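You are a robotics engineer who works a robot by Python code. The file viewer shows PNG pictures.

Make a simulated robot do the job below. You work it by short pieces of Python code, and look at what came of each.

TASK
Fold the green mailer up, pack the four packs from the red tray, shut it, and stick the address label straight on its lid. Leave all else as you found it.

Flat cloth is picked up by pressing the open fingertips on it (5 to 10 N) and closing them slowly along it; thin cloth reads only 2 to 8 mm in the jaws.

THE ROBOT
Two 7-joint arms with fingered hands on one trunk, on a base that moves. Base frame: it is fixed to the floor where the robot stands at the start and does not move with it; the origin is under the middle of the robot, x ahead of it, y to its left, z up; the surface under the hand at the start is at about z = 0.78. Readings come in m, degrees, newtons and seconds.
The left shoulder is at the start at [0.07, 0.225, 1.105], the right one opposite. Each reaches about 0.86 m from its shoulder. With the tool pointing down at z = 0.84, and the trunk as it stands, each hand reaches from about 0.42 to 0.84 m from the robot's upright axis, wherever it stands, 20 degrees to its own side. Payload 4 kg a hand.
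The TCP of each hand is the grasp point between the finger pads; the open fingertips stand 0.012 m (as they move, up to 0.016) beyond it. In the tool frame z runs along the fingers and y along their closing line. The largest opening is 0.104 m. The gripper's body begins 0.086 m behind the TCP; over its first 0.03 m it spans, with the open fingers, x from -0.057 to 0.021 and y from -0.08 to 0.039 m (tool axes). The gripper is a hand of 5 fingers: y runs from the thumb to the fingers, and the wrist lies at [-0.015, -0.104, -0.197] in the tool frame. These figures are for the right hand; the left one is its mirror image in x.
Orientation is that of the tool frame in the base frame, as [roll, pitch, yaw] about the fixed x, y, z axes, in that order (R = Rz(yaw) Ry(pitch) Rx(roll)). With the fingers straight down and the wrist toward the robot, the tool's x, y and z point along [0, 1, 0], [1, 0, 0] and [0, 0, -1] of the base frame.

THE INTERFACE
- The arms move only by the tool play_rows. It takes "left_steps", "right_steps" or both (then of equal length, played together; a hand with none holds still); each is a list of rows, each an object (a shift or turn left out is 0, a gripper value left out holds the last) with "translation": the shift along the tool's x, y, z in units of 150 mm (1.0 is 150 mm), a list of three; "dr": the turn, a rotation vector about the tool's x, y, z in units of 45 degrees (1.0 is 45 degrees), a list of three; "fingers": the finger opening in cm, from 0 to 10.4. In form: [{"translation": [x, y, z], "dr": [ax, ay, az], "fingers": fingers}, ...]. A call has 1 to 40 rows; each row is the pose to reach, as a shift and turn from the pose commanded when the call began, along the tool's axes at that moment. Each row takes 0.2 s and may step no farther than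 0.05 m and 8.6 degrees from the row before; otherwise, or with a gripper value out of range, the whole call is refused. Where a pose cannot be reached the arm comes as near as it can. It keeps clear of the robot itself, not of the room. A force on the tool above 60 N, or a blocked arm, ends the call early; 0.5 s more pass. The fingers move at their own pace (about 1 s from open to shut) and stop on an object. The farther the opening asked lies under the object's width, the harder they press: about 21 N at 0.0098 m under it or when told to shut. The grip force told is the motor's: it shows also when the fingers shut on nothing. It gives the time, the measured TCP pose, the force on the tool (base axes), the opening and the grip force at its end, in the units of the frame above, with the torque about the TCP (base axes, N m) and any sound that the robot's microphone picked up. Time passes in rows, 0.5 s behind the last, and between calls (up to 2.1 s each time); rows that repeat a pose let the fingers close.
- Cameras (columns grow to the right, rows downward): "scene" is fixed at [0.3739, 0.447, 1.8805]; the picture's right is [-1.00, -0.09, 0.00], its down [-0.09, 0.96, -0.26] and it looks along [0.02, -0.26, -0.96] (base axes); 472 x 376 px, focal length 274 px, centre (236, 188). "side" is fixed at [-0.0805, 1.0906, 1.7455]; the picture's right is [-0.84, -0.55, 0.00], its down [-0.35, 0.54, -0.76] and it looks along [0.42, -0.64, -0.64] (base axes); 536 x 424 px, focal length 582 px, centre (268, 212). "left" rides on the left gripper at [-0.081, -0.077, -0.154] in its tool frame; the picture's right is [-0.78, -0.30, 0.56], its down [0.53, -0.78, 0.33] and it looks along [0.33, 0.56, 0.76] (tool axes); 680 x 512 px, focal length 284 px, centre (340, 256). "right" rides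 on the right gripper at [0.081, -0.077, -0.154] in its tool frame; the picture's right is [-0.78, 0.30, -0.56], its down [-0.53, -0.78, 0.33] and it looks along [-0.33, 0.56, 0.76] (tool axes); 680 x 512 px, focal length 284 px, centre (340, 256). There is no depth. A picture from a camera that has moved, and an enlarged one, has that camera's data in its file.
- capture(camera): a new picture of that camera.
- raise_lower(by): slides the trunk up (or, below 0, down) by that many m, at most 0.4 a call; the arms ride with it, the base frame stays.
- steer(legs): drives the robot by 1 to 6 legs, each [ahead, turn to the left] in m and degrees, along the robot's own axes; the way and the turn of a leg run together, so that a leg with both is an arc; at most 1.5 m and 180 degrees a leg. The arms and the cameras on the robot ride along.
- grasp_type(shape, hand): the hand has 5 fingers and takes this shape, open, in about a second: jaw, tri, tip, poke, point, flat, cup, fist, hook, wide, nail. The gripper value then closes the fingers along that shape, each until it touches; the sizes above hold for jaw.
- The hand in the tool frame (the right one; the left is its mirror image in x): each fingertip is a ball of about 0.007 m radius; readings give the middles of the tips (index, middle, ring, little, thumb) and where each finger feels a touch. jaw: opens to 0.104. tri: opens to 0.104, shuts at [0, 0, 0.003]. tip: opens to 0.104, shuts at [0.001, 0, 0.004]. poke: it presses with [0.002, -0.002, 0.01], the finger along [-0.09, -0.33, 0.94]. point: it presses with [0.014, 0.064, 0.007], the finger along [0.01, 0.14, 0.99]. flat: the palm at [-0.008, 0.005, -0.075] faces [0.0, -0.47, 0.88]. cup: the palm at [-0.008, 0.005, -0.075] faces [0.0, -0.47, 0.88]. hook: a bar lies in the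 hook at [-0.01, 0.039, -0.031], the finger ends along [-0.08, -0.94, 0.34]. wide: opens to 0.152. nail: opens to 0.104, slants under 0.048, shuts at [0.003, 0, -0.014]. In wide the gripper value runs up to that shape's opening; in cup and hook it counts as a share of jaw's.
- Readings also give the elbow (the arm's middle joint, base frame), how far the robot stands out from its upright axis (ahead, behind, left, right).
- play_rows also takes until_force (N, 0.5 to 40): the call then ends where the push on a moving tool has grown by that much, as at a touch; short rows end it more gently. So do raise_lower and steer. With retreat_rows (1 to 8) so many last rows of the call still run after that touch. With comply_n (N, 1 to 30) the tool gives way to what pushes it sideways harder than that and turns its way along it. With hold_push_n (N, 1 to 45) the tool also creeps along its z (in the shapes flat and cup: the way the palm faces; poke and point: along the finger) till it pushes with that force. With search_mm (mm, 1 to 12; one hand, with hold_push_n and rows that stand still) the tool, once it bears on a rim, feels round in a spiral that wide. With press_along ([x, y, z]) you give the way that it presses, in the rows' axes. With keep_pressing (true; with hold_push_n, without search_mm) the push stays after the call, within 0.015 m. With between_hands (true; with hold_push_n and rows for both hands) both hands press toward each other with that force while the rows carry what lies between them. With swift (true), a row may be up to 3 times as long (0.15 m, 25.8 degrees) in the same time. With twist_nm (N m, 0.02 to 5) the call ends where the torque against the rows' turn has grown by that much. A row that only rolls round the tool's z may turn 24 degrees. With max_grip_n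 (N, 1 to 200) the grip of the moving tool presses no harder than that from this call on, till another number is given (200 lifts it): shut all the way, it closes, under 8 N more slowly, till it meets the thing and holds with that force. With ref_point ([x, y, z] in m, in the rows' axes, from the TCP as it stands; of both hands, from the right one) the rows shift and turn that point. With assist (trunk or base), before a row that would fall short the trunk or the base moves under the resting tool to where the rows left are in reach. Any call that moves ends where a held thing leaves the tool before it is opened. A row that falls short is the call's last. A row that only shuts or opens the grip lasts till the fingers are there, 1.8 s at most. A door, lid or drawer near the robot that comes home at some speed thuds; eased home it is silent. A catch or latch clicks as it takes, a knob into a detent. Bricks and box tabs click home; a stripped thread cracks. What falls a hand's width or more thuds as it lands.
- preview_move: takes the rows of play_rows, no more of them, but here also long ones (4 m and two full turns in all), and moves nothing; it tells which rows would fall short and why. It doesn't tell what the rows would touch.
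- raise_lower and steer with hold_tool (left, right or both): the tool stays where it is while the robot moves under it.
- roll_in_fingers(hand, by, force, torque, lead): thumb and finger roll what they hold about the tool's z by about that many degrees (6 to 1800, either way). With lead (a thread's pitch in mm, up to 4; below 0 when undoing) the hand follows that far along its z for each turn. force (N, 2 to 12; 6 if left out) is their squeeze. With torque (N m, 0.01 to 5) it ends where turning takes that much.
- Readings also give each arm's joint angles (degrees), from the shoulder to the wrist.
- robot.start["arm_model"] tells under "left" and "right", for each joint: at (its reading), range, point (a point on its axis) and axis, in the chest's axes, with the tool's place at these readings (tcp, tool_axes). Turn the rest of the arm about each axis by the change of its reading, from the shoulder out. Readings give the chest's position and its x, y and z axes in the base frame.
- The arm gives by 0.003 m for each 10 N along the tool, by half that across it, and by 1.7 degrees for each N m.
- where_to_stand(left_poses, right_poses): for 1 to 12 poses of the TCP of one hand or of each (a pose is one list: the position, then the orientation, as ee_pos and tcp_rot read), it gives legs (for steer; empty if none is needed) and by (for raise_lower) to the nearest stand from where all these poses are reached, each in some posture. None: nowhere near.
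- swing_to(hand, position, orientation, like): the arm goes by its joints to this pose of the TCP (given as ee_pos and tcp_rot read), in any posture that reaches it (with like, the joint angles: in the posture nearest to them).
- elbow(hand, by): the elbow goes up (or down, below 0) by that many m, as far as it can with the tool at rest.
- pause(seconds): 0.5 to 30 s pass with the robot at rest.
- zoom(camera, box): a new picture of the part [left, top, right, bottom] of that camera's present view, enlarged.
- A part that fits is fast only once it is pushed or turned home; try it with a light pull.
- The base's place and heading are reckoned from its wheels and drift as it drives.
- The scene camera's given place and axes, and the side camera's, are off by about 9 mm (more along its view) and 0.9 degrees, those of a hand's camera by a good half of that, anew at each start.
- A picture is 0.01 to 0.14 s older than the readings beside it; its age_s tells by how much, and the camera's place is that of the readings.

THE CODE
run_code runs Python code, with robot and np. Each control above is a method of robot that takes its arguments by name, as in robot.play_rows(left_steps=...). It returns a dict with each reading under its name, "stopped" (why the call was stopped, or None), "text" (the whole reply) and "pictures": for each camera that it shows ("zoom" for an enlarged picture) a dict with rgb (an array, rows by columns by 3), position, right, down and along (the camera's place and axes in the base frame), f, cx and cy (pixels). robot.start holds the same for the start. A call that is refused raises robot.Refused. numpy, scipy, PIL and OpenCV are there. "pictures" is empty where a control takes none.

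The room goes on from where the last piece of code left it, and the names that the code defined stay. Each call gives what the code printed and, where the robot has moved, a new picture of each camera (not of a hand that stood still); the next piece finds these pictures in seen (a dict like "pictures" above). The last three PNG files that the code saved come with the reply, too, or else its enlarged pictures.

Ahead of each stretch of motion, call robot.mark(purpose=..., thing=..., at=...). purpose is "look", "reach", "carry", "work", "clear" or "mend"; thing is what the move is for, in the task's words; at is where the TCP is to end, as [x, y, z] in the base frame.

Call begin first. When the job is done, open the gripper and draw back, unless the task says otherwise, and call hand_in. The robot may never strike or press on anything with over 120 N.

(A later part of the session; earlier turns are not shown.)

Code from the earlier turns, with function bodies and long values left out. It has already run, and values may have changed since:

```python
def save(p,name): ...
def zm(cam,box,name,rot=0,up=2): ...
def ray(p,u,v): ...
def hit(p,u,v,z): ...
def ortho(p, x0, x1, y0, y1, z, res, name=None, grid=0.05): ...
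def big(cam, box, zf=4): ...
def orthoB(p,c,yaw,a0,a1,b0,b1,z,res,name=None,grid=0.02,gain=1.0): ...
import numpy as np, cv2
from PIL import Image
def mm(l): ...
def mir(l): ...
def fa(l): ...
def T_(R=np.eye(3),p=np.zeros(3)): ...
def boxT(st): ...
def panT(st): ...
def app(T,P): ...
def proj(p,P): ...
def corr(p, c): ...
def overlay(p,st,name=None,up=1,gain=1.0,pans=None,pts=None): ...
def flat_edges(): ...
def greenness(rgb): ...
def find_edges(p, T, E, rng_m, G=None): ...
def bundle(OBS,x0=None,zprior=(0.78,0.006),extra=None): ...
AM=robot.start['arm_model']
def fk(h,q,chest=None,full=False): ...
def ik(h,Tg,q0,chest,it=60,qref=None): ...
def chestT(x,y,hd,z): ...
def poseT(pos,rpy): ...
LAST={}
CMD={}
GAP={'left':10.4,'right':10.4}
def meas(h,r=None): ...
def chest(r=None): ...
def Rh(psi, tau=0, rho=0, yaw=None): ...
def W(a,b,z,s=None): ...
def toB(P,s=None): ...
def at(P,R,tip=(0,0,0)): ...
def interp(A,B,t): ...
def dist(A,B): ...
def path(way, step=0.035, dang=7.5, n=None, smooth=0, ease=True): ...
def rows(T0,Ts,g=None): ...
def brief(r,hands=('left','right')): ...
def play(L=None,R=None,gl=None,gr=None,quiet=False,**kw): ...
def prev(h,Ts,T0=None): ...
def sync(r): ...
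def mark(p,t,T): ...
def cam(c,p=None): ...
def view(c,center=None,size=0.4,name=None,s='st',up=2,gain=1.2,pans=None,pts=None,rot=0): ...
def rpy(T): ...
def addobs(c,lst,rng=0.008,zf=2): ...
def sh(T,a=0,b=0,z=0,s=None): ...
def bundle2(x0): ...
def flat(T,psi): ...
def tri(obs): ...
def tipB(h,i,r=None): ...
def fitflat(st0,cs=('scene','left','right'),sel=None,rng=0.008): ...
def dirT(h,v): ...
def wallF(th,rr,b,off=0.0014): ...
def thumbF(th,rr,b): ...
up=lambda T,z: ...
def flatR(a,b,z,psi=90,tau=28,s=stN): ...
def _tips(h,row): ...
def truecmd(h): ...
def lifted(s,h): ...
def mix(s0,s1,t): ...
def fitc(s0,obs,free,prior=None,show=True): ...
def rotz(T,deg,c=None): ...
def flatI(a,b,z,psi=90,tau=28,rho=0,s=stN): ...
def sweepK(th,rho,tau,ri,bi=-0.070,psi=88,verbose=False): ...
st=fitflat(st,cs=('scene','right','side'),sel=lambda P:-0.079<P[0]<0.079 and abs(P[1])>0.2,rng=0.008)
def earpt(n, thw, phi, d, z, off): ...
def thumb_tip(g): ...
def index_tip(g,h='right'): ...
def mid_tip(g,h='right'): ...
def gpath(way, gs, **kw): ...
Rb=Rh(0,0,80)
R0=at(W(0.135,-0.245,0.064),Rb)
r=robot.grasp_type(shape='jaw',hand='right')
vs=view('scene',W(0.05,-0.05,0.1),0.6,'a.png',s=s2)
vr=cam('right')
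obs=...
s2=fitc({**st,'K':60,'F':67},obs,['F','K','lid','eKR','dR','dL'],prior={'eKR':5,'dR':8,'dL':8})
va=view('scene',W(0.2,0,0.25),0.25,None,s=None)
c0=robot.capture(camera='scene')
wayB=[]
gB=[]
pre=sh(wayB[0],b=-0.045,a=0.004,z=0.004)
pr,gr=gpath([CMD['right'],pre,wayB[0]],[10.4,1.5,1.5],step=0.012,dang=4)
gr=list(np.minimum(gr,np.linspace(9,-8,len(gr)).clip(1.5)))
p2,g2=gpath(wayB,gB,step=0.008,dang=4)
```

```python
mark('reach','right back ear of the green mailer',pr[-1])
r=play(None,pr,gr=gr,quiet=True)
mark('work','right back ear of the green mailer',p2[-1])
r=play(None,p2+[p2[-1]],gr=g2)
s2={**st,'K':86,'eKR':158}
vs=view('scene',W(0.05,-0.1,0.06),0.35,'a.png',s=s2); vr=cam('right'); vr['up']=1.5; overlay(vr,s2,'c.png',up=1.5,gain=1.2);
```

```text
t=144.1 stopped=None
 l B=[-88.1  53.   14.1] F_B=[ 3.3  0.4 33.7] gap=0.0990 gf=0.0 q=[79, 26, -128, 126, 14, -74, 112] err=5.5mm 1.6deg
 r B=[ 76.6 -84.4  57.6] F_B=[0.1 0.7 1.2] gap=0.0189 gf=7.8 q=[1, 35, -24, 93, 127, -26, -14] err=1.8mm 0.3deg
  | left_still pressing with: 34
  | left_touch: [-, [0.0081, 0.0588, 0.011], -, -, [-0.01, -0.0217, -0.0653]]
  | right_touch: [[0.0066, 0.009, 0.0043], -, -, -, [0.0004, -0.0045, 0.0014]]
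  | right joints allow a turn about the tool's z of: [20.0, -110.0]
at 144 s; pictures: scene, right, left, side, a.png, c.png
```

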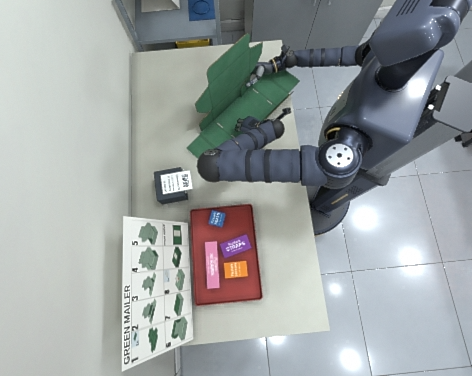

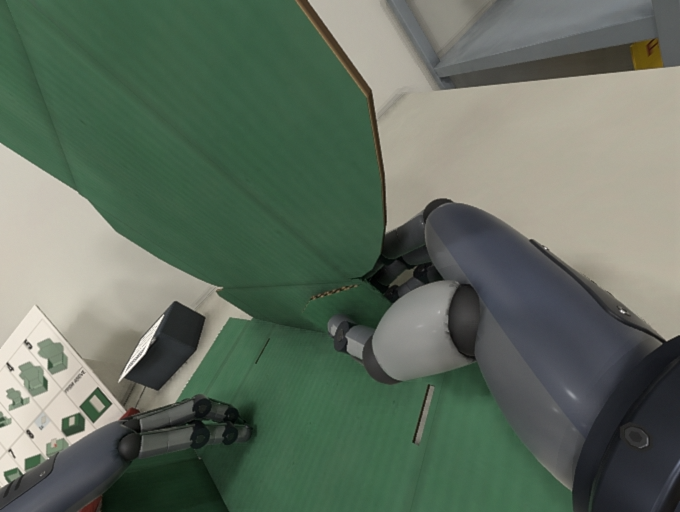

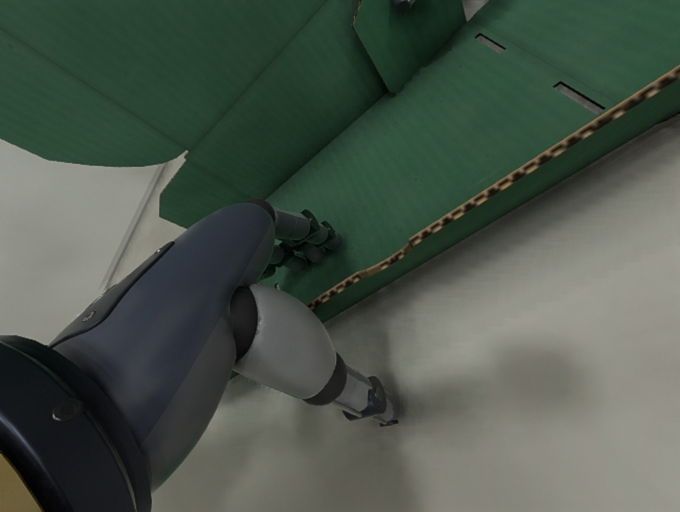

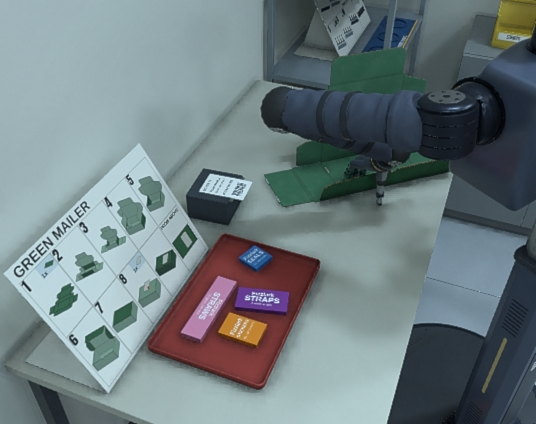

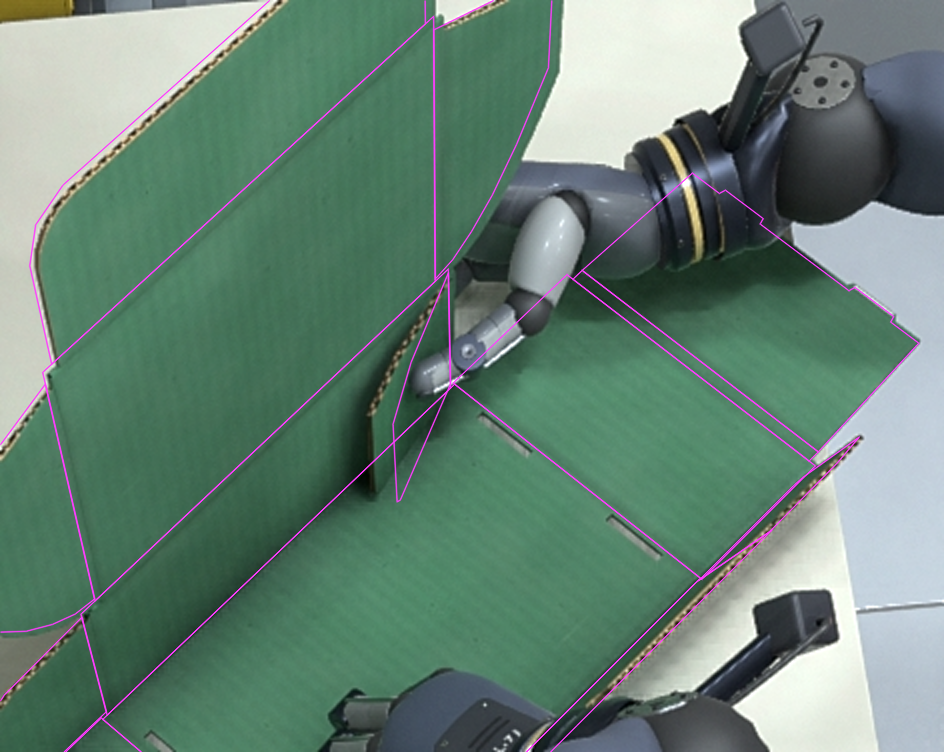

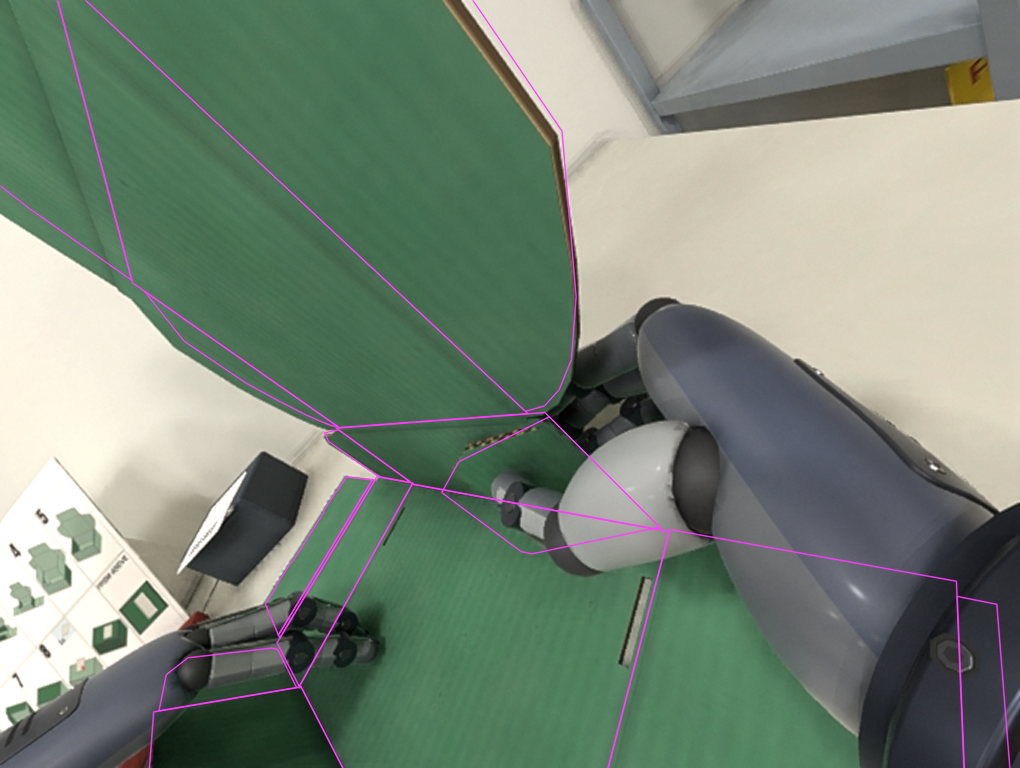

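```python
wayF=[];gF=[]
for thw,phi,d,off,g,psi,rho,z in((67,0,0.054,0.021,0.012,-5,62,0.056),(80,4,0.053,0.009,0.012,-8,62,0.056),(89,16,0.052,0.009,0.016,-12,62,0.056),(90,38,0.05,0.009,0.034,-16,62,0.056),(87,64,0.047,0.009,0.048,-20,62,0.056),(85,90,0.046,0.009,0.047,-20,62,0.056),(85,118,0.045,0.009,0.038,-16,62,0.056),(86,142,0.044,0.009,0.027,-10,62,0.056),(87,160,0.044,0.009,0.018,-6,62,0.056)):
    p,rr=earpt('eFR',thw,phi,d,z,off); T=at(W(*p),Rh(psi,0,rho),index_tip(g)); wayF.append(T); gF.append(g*100)
    print(phi,np.round(p*1000),round(rr,3),'thumb',np.round(toB(app(T,thumb_tip(g)))*1000),'low',np.round(toB(app(T,[[-0.05,g/2+0.01,-0.013],[-0.058,0.02,-0.05]]))[:,2]*1000),'cam',np.round(toB(app(T,[0.081,-0.077,-0.154]))*1000))
outB=sh(wayB[5],b=-0.035,a=-0.004); outB2=sh(wayB[5],b=-0.125,a=-0.03,z=0.008)
preF=sh(wayF[0],b=-0.06,a=-0.005,z=0.008)
pr,gr=gpath([CMD['right'],wayB[7],wayB[6],wayB[5],outB,outB2,preF,wayF[0]],[1.5,2.8,4.2,5.5,6.5,6,1.2,1.2],step=0.022,dang=7,smooth=1)
p2,g2=gpath(wayF,gF,step=0.008,dang=4)
print(len(pr),len(p2),np.round(gr,1)); print(prev('right',pr+p2[::3]+[p2[-1]])[:300])
print(np.round([toB(T[:3,3])*1000 for T in pr]))
```

```text
0 [-125. -175.   56.] 0.068 thumb [-153. -177.   52.] low [15. 25.] cam [-224. -271.  196.]
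4 [ -94. -175.   56.] 0.056 thumb [-122. -175.   52.] low [15. 25.] cam [-198. -265.  196.]
16 [ -75. -174.   56.] 0.054 thumb [-106. -172.   52.] low [15. 25.] cam [-186. -257.  196.]
38 [ -56. -166.   56.] 0.055 thumb [-104. -157.   52.] low [15. 25.] cam [-182. -239.  196.]
64 [ -44. -150.   56.] 0.053 thumb [-105. -133.   52.] low [15. 25.] cam [-181. -211.  196.]
90 [ -38. -130.   56.] 0.051 thumb [ -98. -113.   52.] low [15. 25.] cam [-175. -191.  196.]
118 [ -40. -108.   56.] 0.051 thumb [-92. -98.  52.] low [15. 25.] cam [-168. -180.  196.]
142 [-49. -92.  56.] 0.052 thumb [-91. -89.  52.] low [15. 25.] cam [-163. -178.  196.]
160 [-59. -83.  56.] 0.053 thumb [-92. -84.  52.] low [15. 25.] cam [-162. -177.  196.]
19 20 [2.8 4.6 5.8 6.5 6.4 6.3 6.1 6.  5.4 4.8 4.2 3.6 3.  2.4 1.8 1.2 1.2 1.2 1.2]
every row is in reach
right fingertips at the last pose, as now bent (base frame): [[0.306, -0.212, 0.836], [0.301, -0.219, 0.821], [0.292, -0.224, 0.807], [0.281, -0.238, 0.801], [0.286, -0.2, 0.833]]
[[  72.  -89.   58.]
 [  69. -104.   58.]
 [  69. -126.   58.]
 [  66. -147.   59.]
 [  61. -169.   60.]
 [  55. -190.   62.]
 [  49. -211.   63.]
 [  36. -225.   64.]
 [  16. -234.   65.]
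 [  -4. -242.   65.]
 [ -26. -242.   64.]
 [ -48. -242.   64.]
 [ -70. -242.   63.]
 [ -92. -241.   62.]
 [-112. -236.   61.]
 [-133. -229.   59.]
 [-142. -214.   57.]
 [-140. -192.   54.]
 [-139. -180.   53.]]
at 144 s; pictures: scene, side
```

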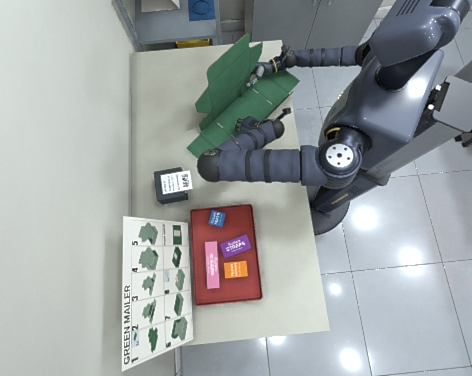

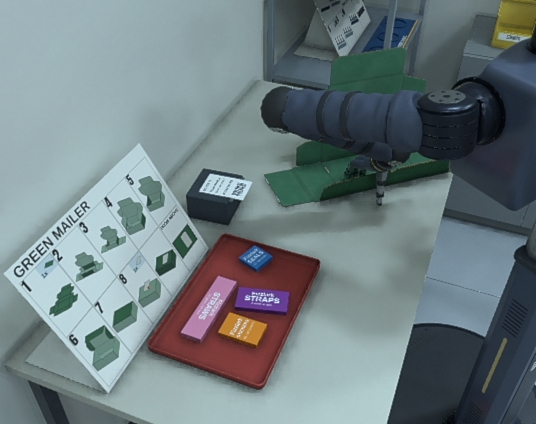

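```python
mark('reach','right front ear of the green mailer',pr[-1])
r=play(None,pr,gr=gr,quiet=True)
view('scene',W(0.0,-0.1,0.06),0.35,'b.png',s={**st,'eKR':80})
mark('work','right front ear of the green mailer',p2[-1])
r=play(None,p2+[p2[-1]],gr=g2)
s2={**st,'F':87,'eKR':80,'eFR':160}
vs=view('scene',W(0.0,-0.1,0.06),0.35,'a.png',s=s2); vr=cam('right'); vr['up']=1.5; overlay(vr,s2,'c.png',up=1.5,gain=1.2);
```

```text
t=153.4 stopped=None
 l B=[-87.5  53.   12.6] F_B=[ 4.2  1.6 33. ] gap=0.0988 gf=0.1 q=[79, 26, -128, 126, 15, -74, 112] err=6.8mm 1.3deg
 r B=[-78.7 -90.2  51. ] F_B=[-3.8 -6.   2.9] gap=0.0192 gf=11.0 q=[-25, 43, -35, 128, 143, 25, -49] err=4.7mm 0.3deg
  | left_still pressing with: 34
  | left_touch: [-, [0.0089, 0.0586, 0.0105], -, [0.0481, 0.0189, -0.0701], -]
  | right_touch: [[0.0058, 0.0087, 0.0025], [-0.0098, 0.0081, 0.0022], -, -, [-0.0004, 0.0012, -0.0011]]
  | right joints allow a turn about the tool's z of: [20.0, -360.0]
at 153 s; pictures: scene, right, left, side, b.png, a.png, c.png
```

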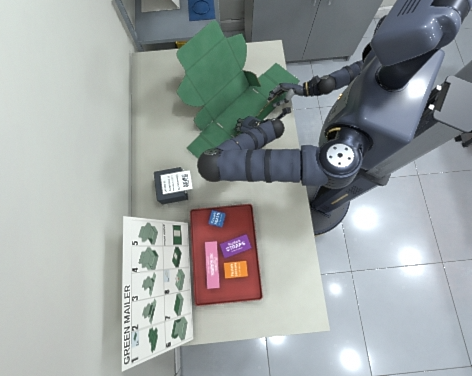

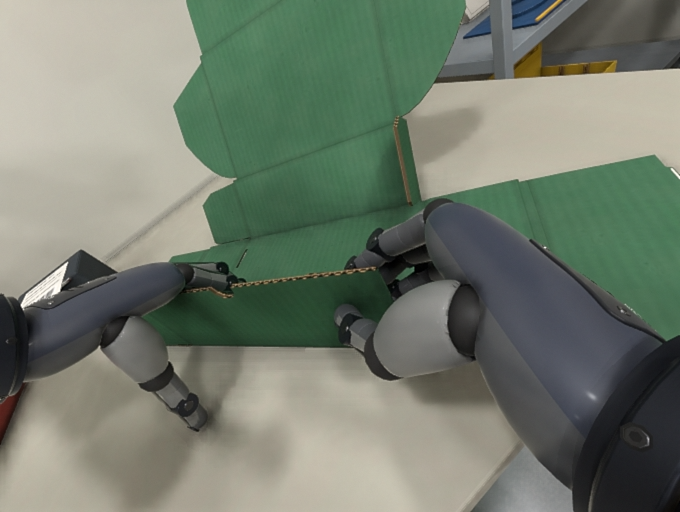

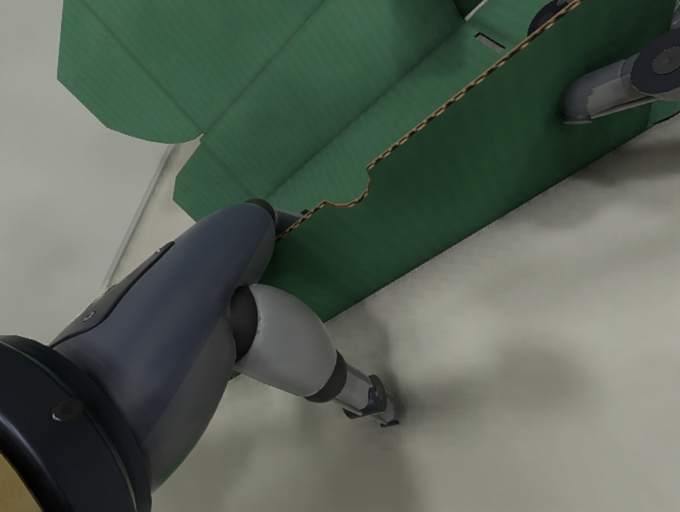

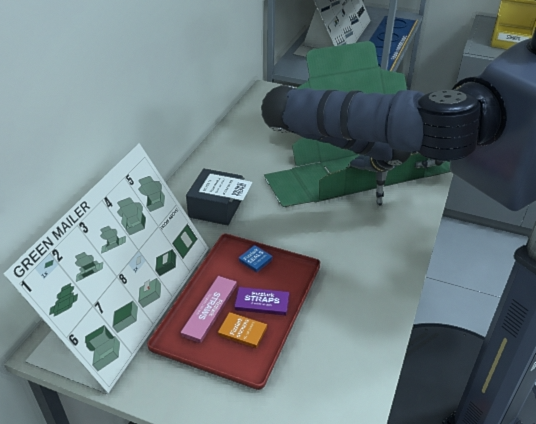

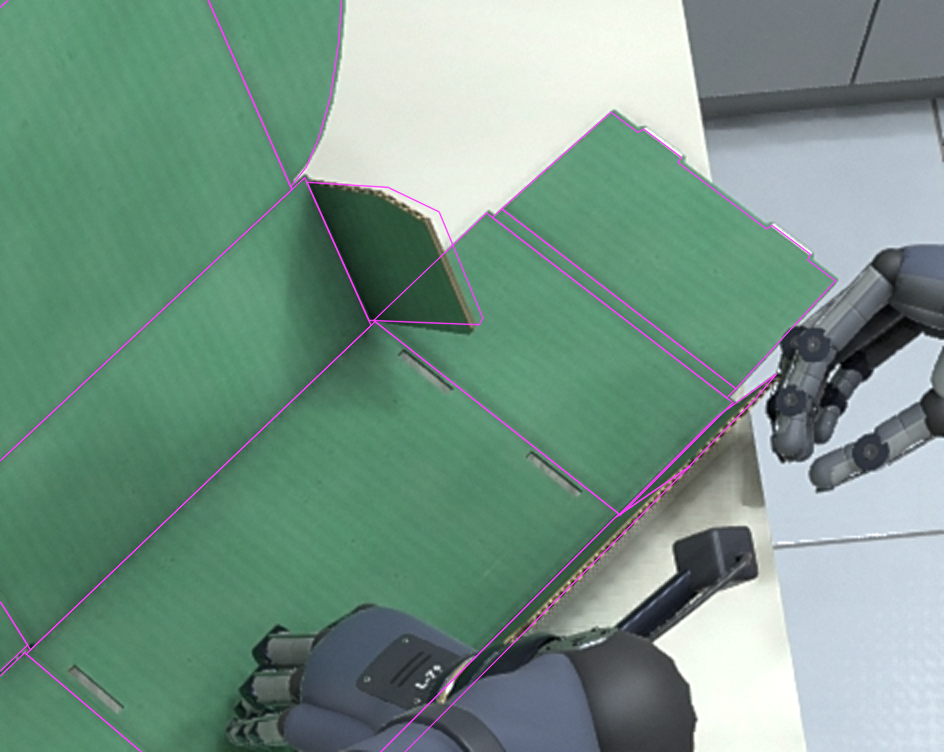

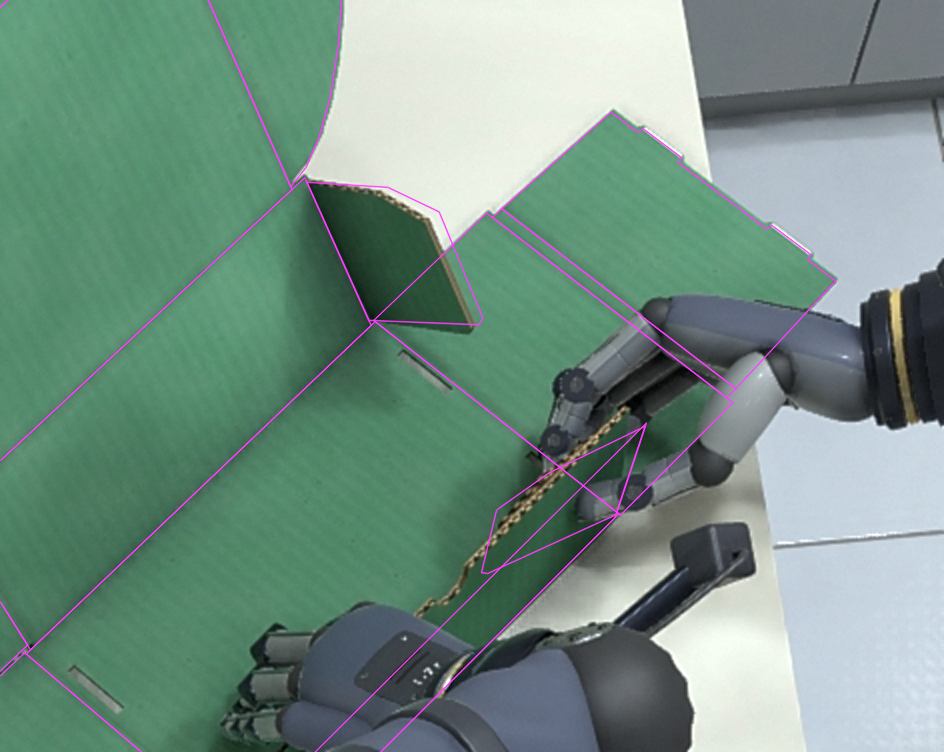

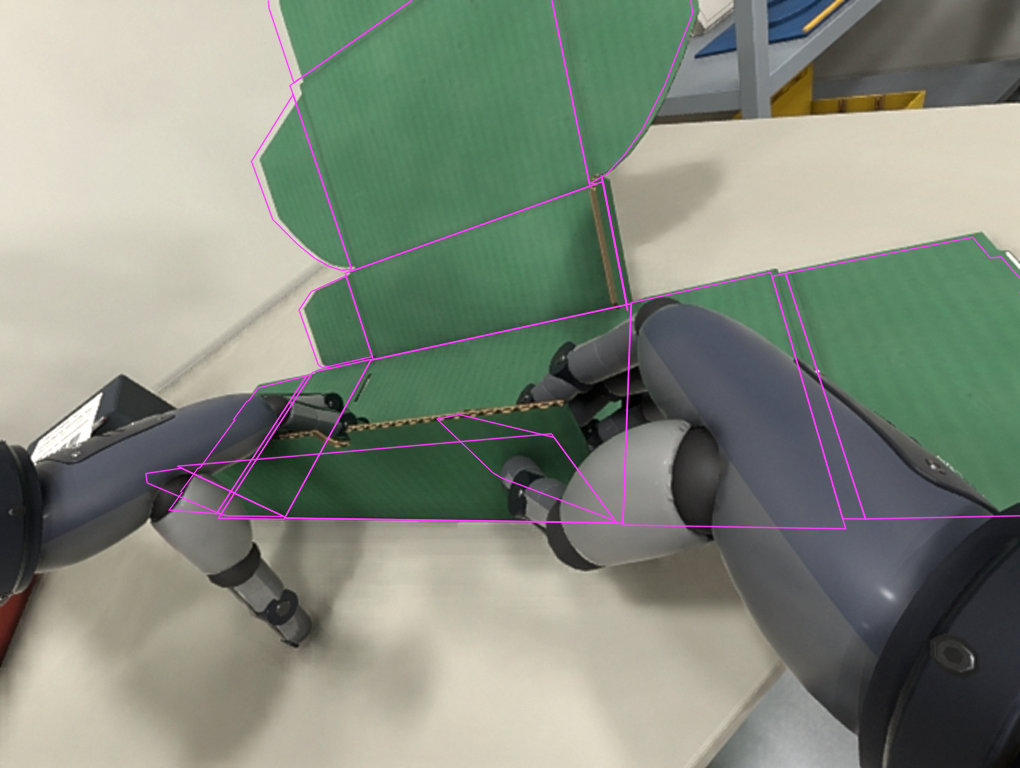

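```python
print(LAST['r']['right_fingertips'])
outF=sh(wayF[5],b=-0.035,a=0.004); outF2=sh(wayF[5],b=-0.11,a=-0.01,z=0.015)
pr,gr=gpath([CMD['right'],wayF[7],wayF[6],wayF[5],outF,outF2],[1.8,3.2,4.6,6,7,7],step=0.016,dang=6,smooth=1)
mark('clear','right front ear of the green mailer',pr[-1])
r=play(None,pr,gr=gr)
s2={**st,'eKR':85,'eFR':85}
vs=view('scene',W(0.0,-0.1,0.06),0.35,'a.png',s=s2); vr=cam('right'); vr['up']=1.5; overlay(vr,s2,'c.png',up=1.5,gain=1.2);
```

```text
[[0.0059, 0.0136, 0.0016], [-0.0108, 0.0131, 0.0024], [-0.0274, 0.0152, 0.0013], [-0.0413, 0.0167, -0.0117], [0.0002, -0.0038, -0.0013]]
t=156.7 stopped=None
 l B=[-89.   52.7  12.7] F_B=[ 2.9 -0.  32.6] gap=0.0992 gf=0.0 q=[79, 26, -128, 126, 14, -74, 112] err=5.5mm 1.4deg
 r B=[ -79.3 -235.9   67.1] F_B=[-0.8 -0.8  0.1] gap=0.0707 gf=0.1 q=[-58, 36, 2, 132, 126, 9, -29] err=0.7mm 0.4deg
  | left_still pressing with: 34
  | left_touch: [-, [0.0089, 0.06, 0.0115], -, -, -]
  | right joints allow a turn about the tool's z of: [40.0, -200.0]
at 157 s; pictures: scene, right, side, a.png, c.png
```

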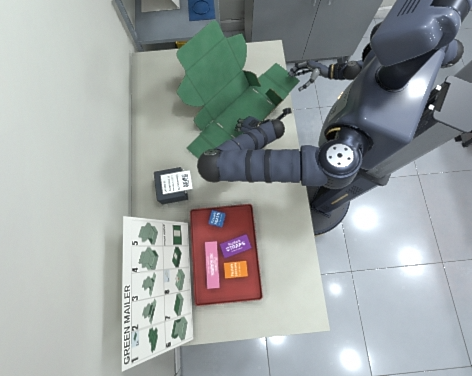

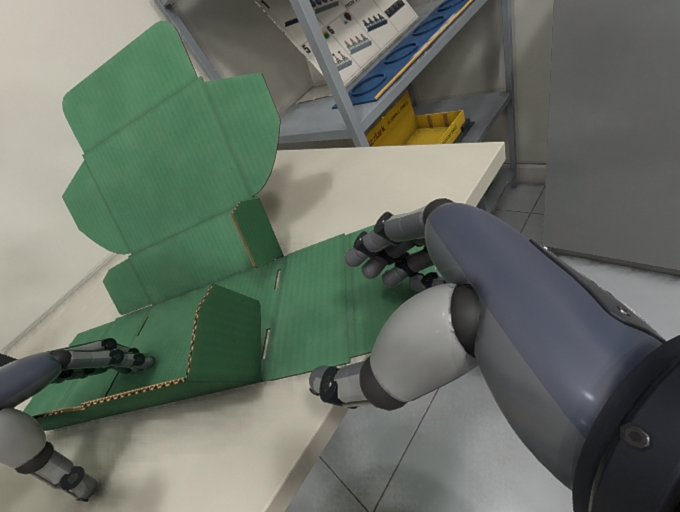

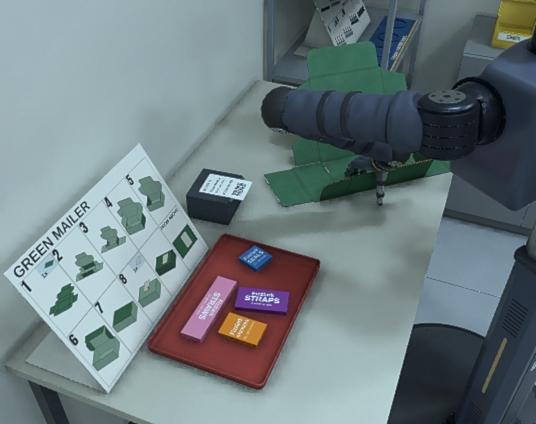

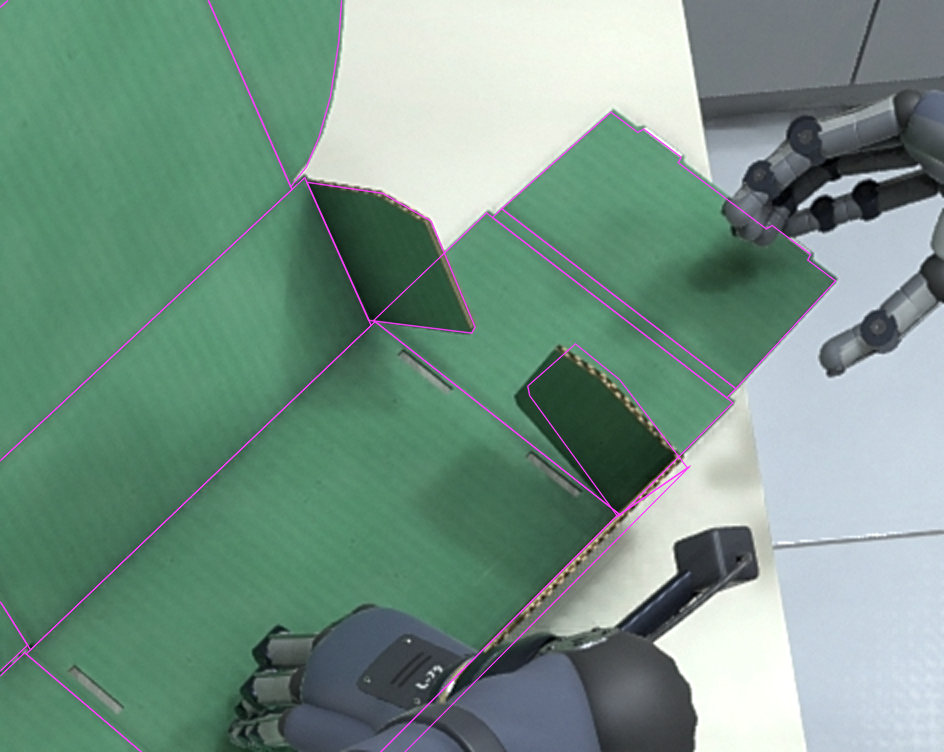

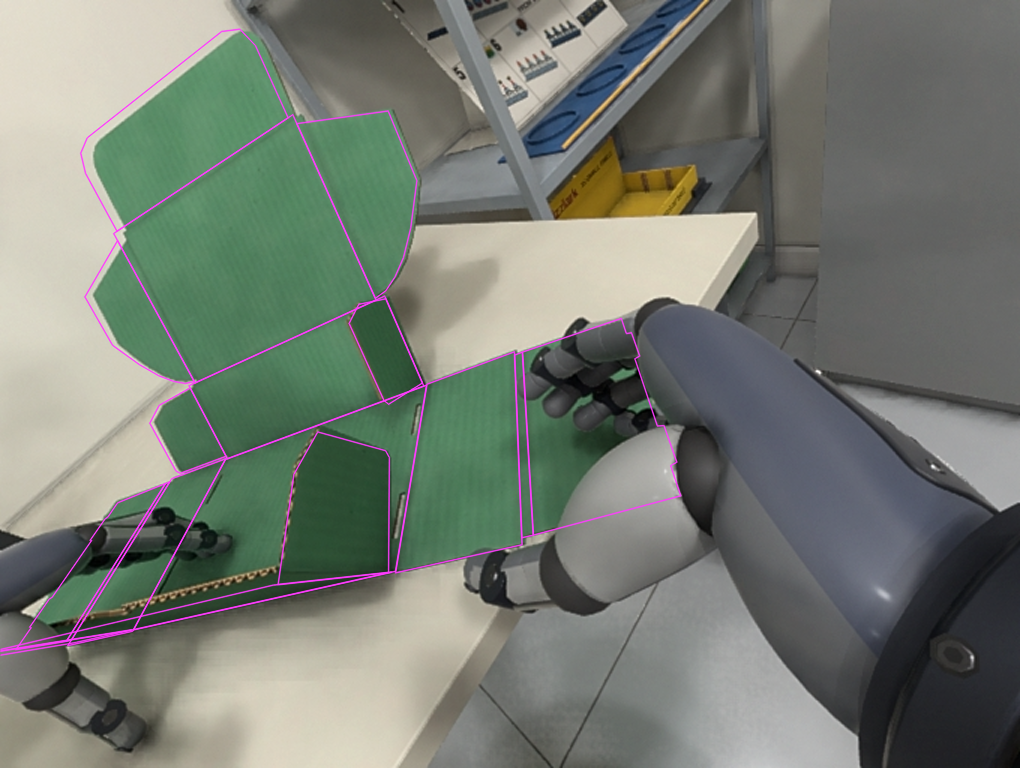

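```python
import inspect
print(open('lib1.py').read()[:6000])
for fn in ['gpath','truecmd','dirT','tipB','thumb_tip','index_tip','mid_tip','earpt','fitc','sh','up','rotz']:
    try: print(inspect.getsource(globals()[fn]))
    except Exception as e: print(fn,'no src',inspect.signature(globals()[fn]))
st.update(F=72,eKR=85,eFR=88)
p1=view('scene',size=0.7,name='a.png'); p2=view('side',size=0.6,name='b.png'); p3=cam('right'); overlay(p3,st,'c.png',up=1.5,gain=1.2);
```

```text
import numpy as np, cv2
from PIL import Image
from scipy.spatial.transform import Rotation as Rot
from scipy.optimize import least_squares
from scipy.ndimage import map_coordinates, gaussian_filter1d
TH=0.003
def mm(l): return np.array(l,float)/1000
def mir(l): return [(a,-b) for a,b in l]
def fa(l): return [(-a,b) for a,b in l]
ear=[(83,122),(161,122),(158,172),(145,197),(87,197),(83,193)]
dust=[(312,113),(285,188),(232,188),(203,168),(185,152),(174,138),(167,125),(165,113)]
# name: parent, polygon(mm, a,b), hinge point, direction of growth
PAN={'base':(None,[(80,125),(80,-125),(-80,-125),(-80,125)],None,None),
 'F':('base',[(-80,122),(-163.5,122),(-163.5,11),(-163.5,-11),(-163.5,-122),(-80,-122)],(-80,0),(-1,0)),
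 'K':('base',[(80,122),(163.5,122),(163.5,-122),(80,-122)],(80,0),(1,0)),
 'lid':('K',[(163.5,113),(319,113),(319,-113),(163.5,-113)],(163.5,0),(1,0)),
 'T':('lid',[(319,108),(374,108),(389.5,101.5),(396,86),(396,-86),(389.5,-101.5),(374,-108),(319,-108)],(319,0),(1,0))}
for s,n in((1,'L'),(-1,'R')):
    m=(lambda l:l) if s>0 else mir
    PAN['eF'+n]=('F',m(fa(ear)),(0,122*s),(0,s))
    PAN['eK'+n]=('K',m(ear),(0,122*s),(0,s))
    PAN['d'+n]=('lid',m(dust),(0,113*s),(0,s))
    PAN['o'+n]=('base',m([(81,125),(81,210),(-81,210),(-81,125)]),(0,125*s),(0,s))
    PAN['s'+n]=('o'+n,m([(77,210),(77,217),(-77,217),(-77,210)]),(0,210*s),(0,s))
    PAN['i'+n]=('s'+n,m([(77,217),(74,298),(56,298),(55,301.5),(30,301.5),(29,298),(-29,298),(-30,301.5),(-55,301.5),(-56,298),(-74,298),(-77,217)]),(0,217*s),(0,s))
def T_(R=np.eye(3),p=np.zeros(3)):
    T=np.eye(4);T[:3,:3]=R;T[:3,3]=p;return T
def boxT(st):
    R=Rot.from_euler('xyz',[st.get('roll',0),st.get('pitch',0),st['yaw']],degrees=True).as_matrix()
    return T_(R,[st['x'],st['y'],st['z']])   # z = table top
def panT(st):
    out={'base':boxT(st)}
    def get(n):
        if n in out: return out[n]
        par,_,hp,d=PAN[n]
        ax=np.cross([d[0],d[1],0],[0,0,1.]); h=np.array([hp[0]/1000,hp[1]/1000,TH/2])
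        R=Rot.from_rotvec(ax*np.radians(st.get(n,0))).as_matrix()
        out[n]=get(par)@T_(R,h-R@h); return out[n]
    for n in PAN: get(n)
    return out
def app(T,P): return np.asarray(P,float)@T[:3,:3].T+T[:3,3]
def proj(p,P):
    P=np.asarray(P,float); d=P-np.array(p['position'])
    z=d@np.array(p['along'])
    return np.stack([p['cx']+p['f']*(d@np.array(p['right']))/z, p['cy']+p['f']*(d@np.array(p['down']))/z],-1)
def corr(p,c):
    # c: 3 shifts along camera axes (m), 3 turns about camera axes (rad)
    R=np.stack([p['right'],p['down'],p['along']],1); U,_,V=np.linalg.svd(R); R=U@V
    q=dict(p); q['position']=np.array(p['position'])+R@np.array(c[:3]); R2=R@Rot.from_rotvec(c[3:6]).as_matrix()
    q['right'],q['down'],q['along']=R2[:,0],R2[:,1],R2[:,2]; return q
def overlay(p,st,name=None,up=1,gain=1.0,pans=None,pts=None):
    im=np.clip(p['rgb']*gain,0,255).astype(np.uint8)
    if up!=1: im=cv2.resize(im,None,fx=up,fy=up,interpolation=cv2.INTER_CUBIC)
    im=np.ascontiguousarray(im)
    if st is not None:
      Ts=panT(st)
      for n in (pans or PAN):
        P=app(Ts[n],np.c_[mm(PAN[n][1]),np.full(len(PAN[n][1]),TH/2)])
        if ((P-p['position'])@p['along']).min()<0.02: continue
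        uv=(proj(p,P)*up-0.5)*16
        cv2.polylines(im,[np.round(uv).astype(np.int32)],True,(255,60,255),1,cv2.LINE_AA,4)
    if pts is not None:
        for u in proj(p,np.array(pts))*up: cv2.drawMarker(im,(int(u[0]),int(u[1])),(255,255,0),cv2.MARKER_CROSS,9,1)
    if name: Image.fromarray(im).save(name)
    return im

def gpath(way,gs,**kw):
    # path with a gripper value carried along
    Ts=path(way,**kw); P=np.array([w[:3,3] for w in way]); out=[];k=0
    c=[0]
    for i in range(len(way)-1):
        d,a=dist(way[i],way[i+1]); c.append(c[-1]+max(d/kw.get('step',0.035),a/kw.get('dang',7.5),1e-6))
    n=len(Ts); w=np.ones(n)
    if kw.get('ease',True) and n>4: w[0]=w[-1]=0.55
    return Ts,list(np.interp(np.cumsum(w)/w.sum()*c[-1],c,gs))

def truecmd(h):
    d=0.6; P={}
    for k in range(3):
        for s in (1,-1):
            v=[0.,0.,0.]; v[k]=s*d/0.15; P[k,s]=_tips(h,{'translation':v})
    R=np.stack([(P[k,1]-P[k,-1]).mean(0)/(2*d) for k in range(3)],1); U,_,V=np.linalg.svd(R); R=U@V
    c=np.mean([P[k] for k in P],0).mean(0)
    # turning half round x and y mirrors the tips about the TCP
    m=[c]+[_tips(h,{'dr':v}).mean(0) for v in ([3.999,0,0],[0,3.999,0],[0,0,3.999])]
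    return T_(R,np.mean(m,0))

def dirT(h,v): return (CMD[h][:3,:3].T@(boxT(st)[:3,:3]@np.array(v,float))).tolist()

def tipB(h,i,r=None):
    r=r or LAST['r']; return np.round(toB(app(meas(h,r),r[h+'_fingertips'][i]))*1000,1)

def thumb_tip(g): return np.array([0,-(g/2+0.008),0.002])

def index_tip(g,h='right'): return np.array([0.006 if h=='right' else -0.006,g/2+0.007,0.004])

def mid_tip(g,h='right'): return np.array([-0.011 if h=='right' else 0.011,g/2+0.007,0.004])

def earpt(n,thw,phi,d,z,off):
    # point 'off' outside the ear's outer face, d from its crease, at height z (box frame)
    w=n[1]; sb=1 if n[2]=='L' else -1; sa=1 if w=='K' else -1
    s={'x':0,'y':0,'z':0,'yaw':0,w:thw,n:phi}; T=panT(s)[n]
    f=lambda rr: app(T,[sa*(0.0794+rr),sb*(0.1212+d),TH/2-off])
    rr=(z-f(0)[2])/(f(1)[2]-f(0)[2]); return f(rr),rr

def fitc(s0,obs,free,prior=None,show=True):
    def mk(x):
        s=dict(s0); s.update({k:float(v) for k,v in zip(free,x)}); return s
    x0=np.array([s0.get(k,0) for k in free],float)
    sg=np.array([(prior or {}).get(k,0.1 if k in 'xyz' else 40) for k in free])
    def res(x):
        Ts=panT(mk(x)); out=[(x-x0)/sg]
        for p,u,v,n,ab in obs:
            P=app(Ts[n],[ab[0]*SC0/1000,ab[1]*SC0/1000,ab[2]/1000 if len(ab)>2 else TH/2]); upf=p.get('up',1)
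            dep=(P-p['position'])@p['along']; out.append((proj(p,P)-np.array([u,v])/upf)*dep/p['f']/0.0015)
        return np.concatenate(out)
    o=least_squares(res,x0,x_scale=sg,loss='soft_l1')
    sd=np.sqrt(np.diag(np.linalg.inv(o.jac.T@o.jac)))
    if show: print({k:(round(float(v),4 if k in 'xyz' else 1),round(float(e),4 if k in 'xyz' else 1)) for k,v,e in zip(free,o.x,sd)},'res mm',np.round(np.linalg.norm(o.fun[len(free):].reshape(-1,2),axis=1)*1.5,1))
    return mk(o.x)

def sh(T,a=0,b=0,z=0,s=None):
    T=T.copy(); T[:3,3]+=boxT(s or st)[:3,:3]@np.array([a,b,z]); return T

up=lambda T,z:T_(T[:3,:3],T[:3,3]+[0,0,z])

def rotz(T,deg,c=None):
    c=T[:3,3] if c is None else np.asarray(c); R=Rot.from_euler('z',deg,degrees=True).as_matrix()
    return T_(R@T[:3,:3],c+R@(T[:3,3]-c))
at 157 s; pictures: a.png, b.png, c.png
```

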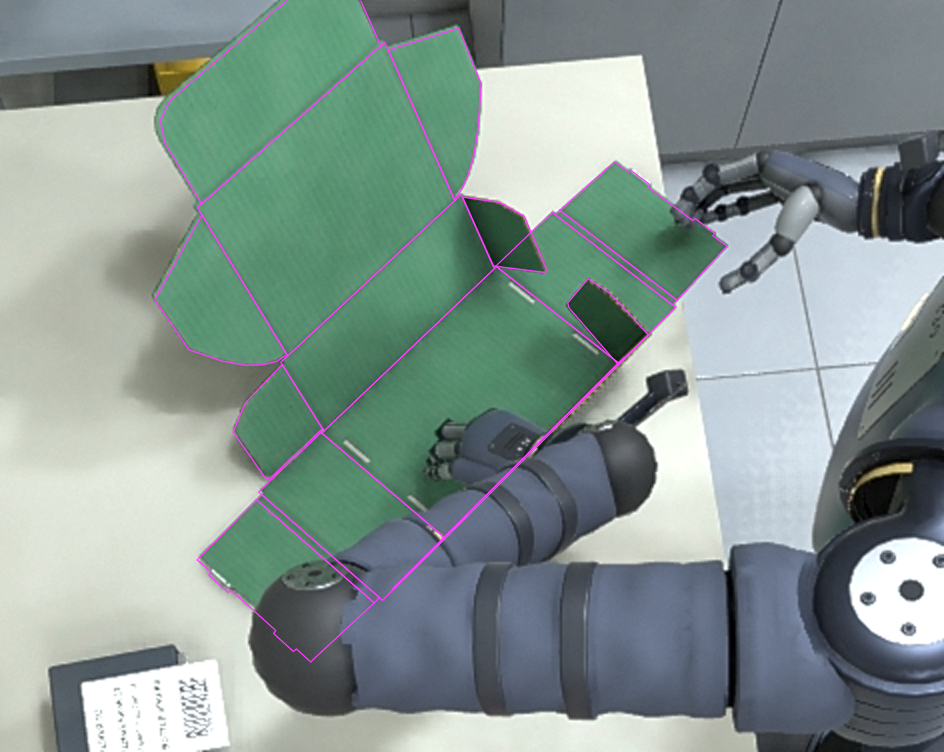

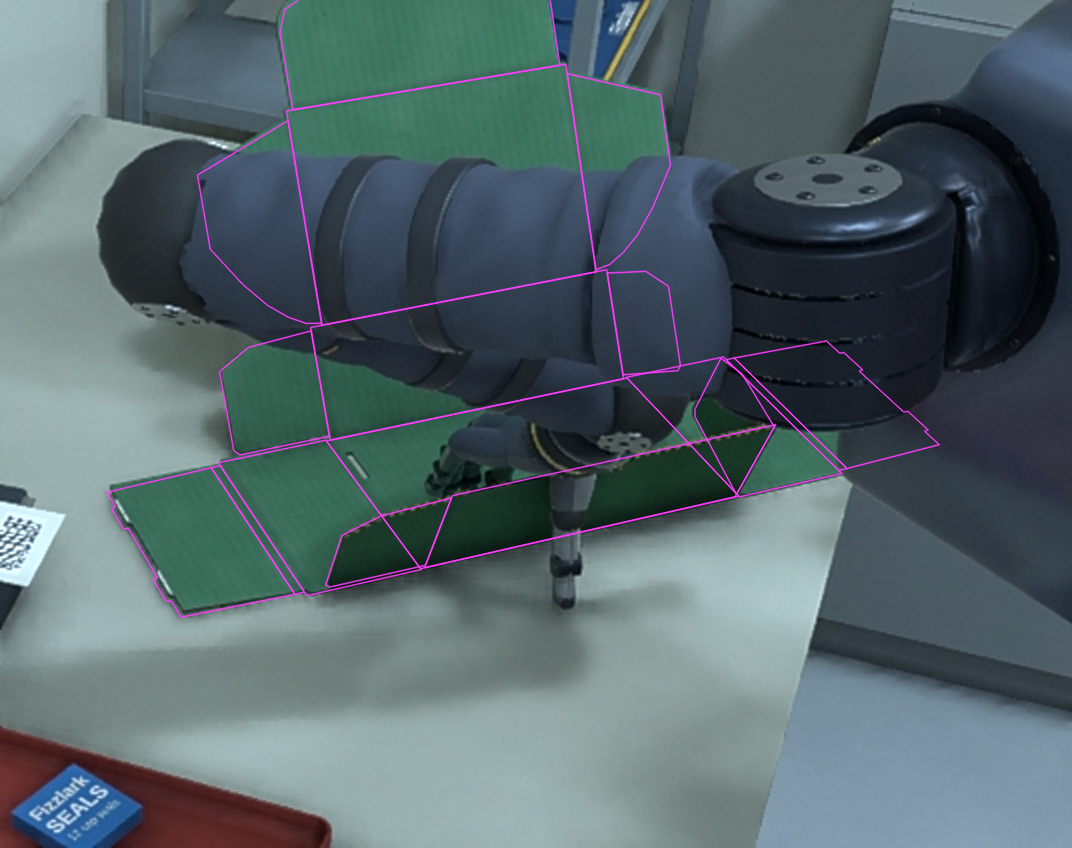

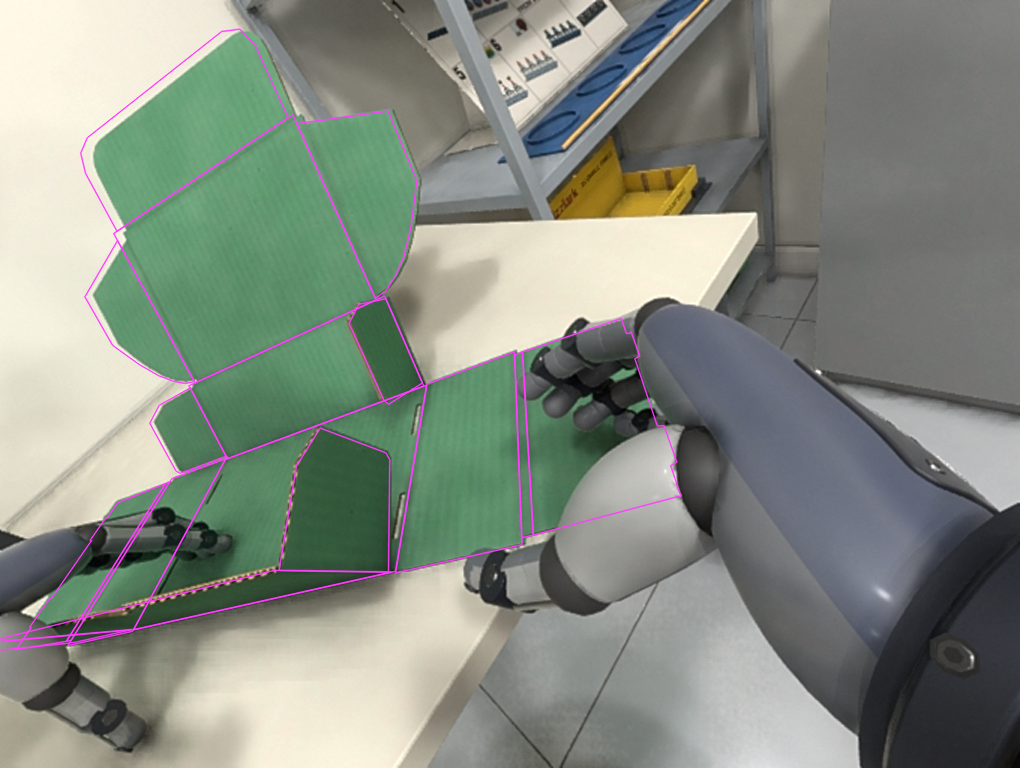

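```python
print(AM['right']['range']); print(AM['left']['range'])
def orthoT(p,T,xr,yr,res=0.0003,ax=(1,2),off=0.0,gain=1.2,grid=0.02):
    us=np.arange(xr[0],xr[1],res); vs=np.arange(yr[0],yr[1],res); U,V=np.meshgrid(us,vs)
    P=np.full(U.shape+(3,),off); P[...,ax[0]]=U; P[...,ax[1]]=V
    uv=proj(p,app(T,P.reshape(-1,3))).reshape(U.shape+(2,)).astype(np.float32)-0.5
    im=np.ascontiguousarray(np.clip(cv2.remap(p['rgb'],uv[...,0],uv[...,1],cv2.INTER_CUBIC)*gain,0,255).astype(np.uint8))
    for g in np.arange(np.ceil(xr[0]/grid)*grid,xr[1],grid):
        x=int((g-xr[0])/res); cv2.line(im,(x,0),(x,im.shape[0]),(255,255,0),1); cv2.putText(im,'%d'%round(g*1000),(x+2,12),0,0.4,(255,0,0),1)
    for g in np.arange(np.ceil(yr[0]/grid)*grid,yr[1],grid):
        y=int((g-yr[0])/res); cv2.line(im,(0,y),(im.shape[1],y),(255,255,0),1); cv2.putText(im,'%d'%round(g*1000),(2,y-2),0,0.4,(255,0,0),1)
    return im
Tm=meas('right')
q=view('scene',center=app(Tm,[0,-0.02,-0.08]),size=0.3,s=None)
Image.fromarray(orthoT(q,Tm,(-0.14,0.1),(-0.22,0.03),off=0.005)).save('a.png')
q=cam('right'); Image.fromarray(orthoT(q,Tm,(-0.1,0.1),(-0.12,0.03),off=0.005)).save('b.png')
print(LAST['r']['right_fingertips'],LAST['r']['left_fingertips'])
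q=view('left',center=W(-0.08,0.03,0.04),size=0.3,name='c.png')
```

```text
[[-66.0, 170.0], [-23.0, 147.0], [-147.0, 147.0], [2.0, 144.0], [-164.0, 164.0], [-115.0, 115.0], [-172.0, 172.0]]
[[-66.0, 170.0], [-23.0, 147.0], [-147.0, 147.0], [2.0, 144.0], [-164.0, 164.0], [-115.0, 115.0], [-172.0, 172.0]]
[[0.0063, 0.0421, 0.0038], [-0.0107, 0.0424, 0.0042], [-0.027, 0.043, -0.0004], [-0.0426, 0.044, -0.013], [-0.0001, -0.043, 0.0035]] [[-0.0057, 0.0566, 0.0031], [0.0106, 0.0579, 0.0037], [0.0283, 0.0565, 0.0014], [0.043, 0.0547, -0.0182], [-0.0006, -0.058, 0.0018]]
at 157 s; pictures: a.png, b.png, c.png
```

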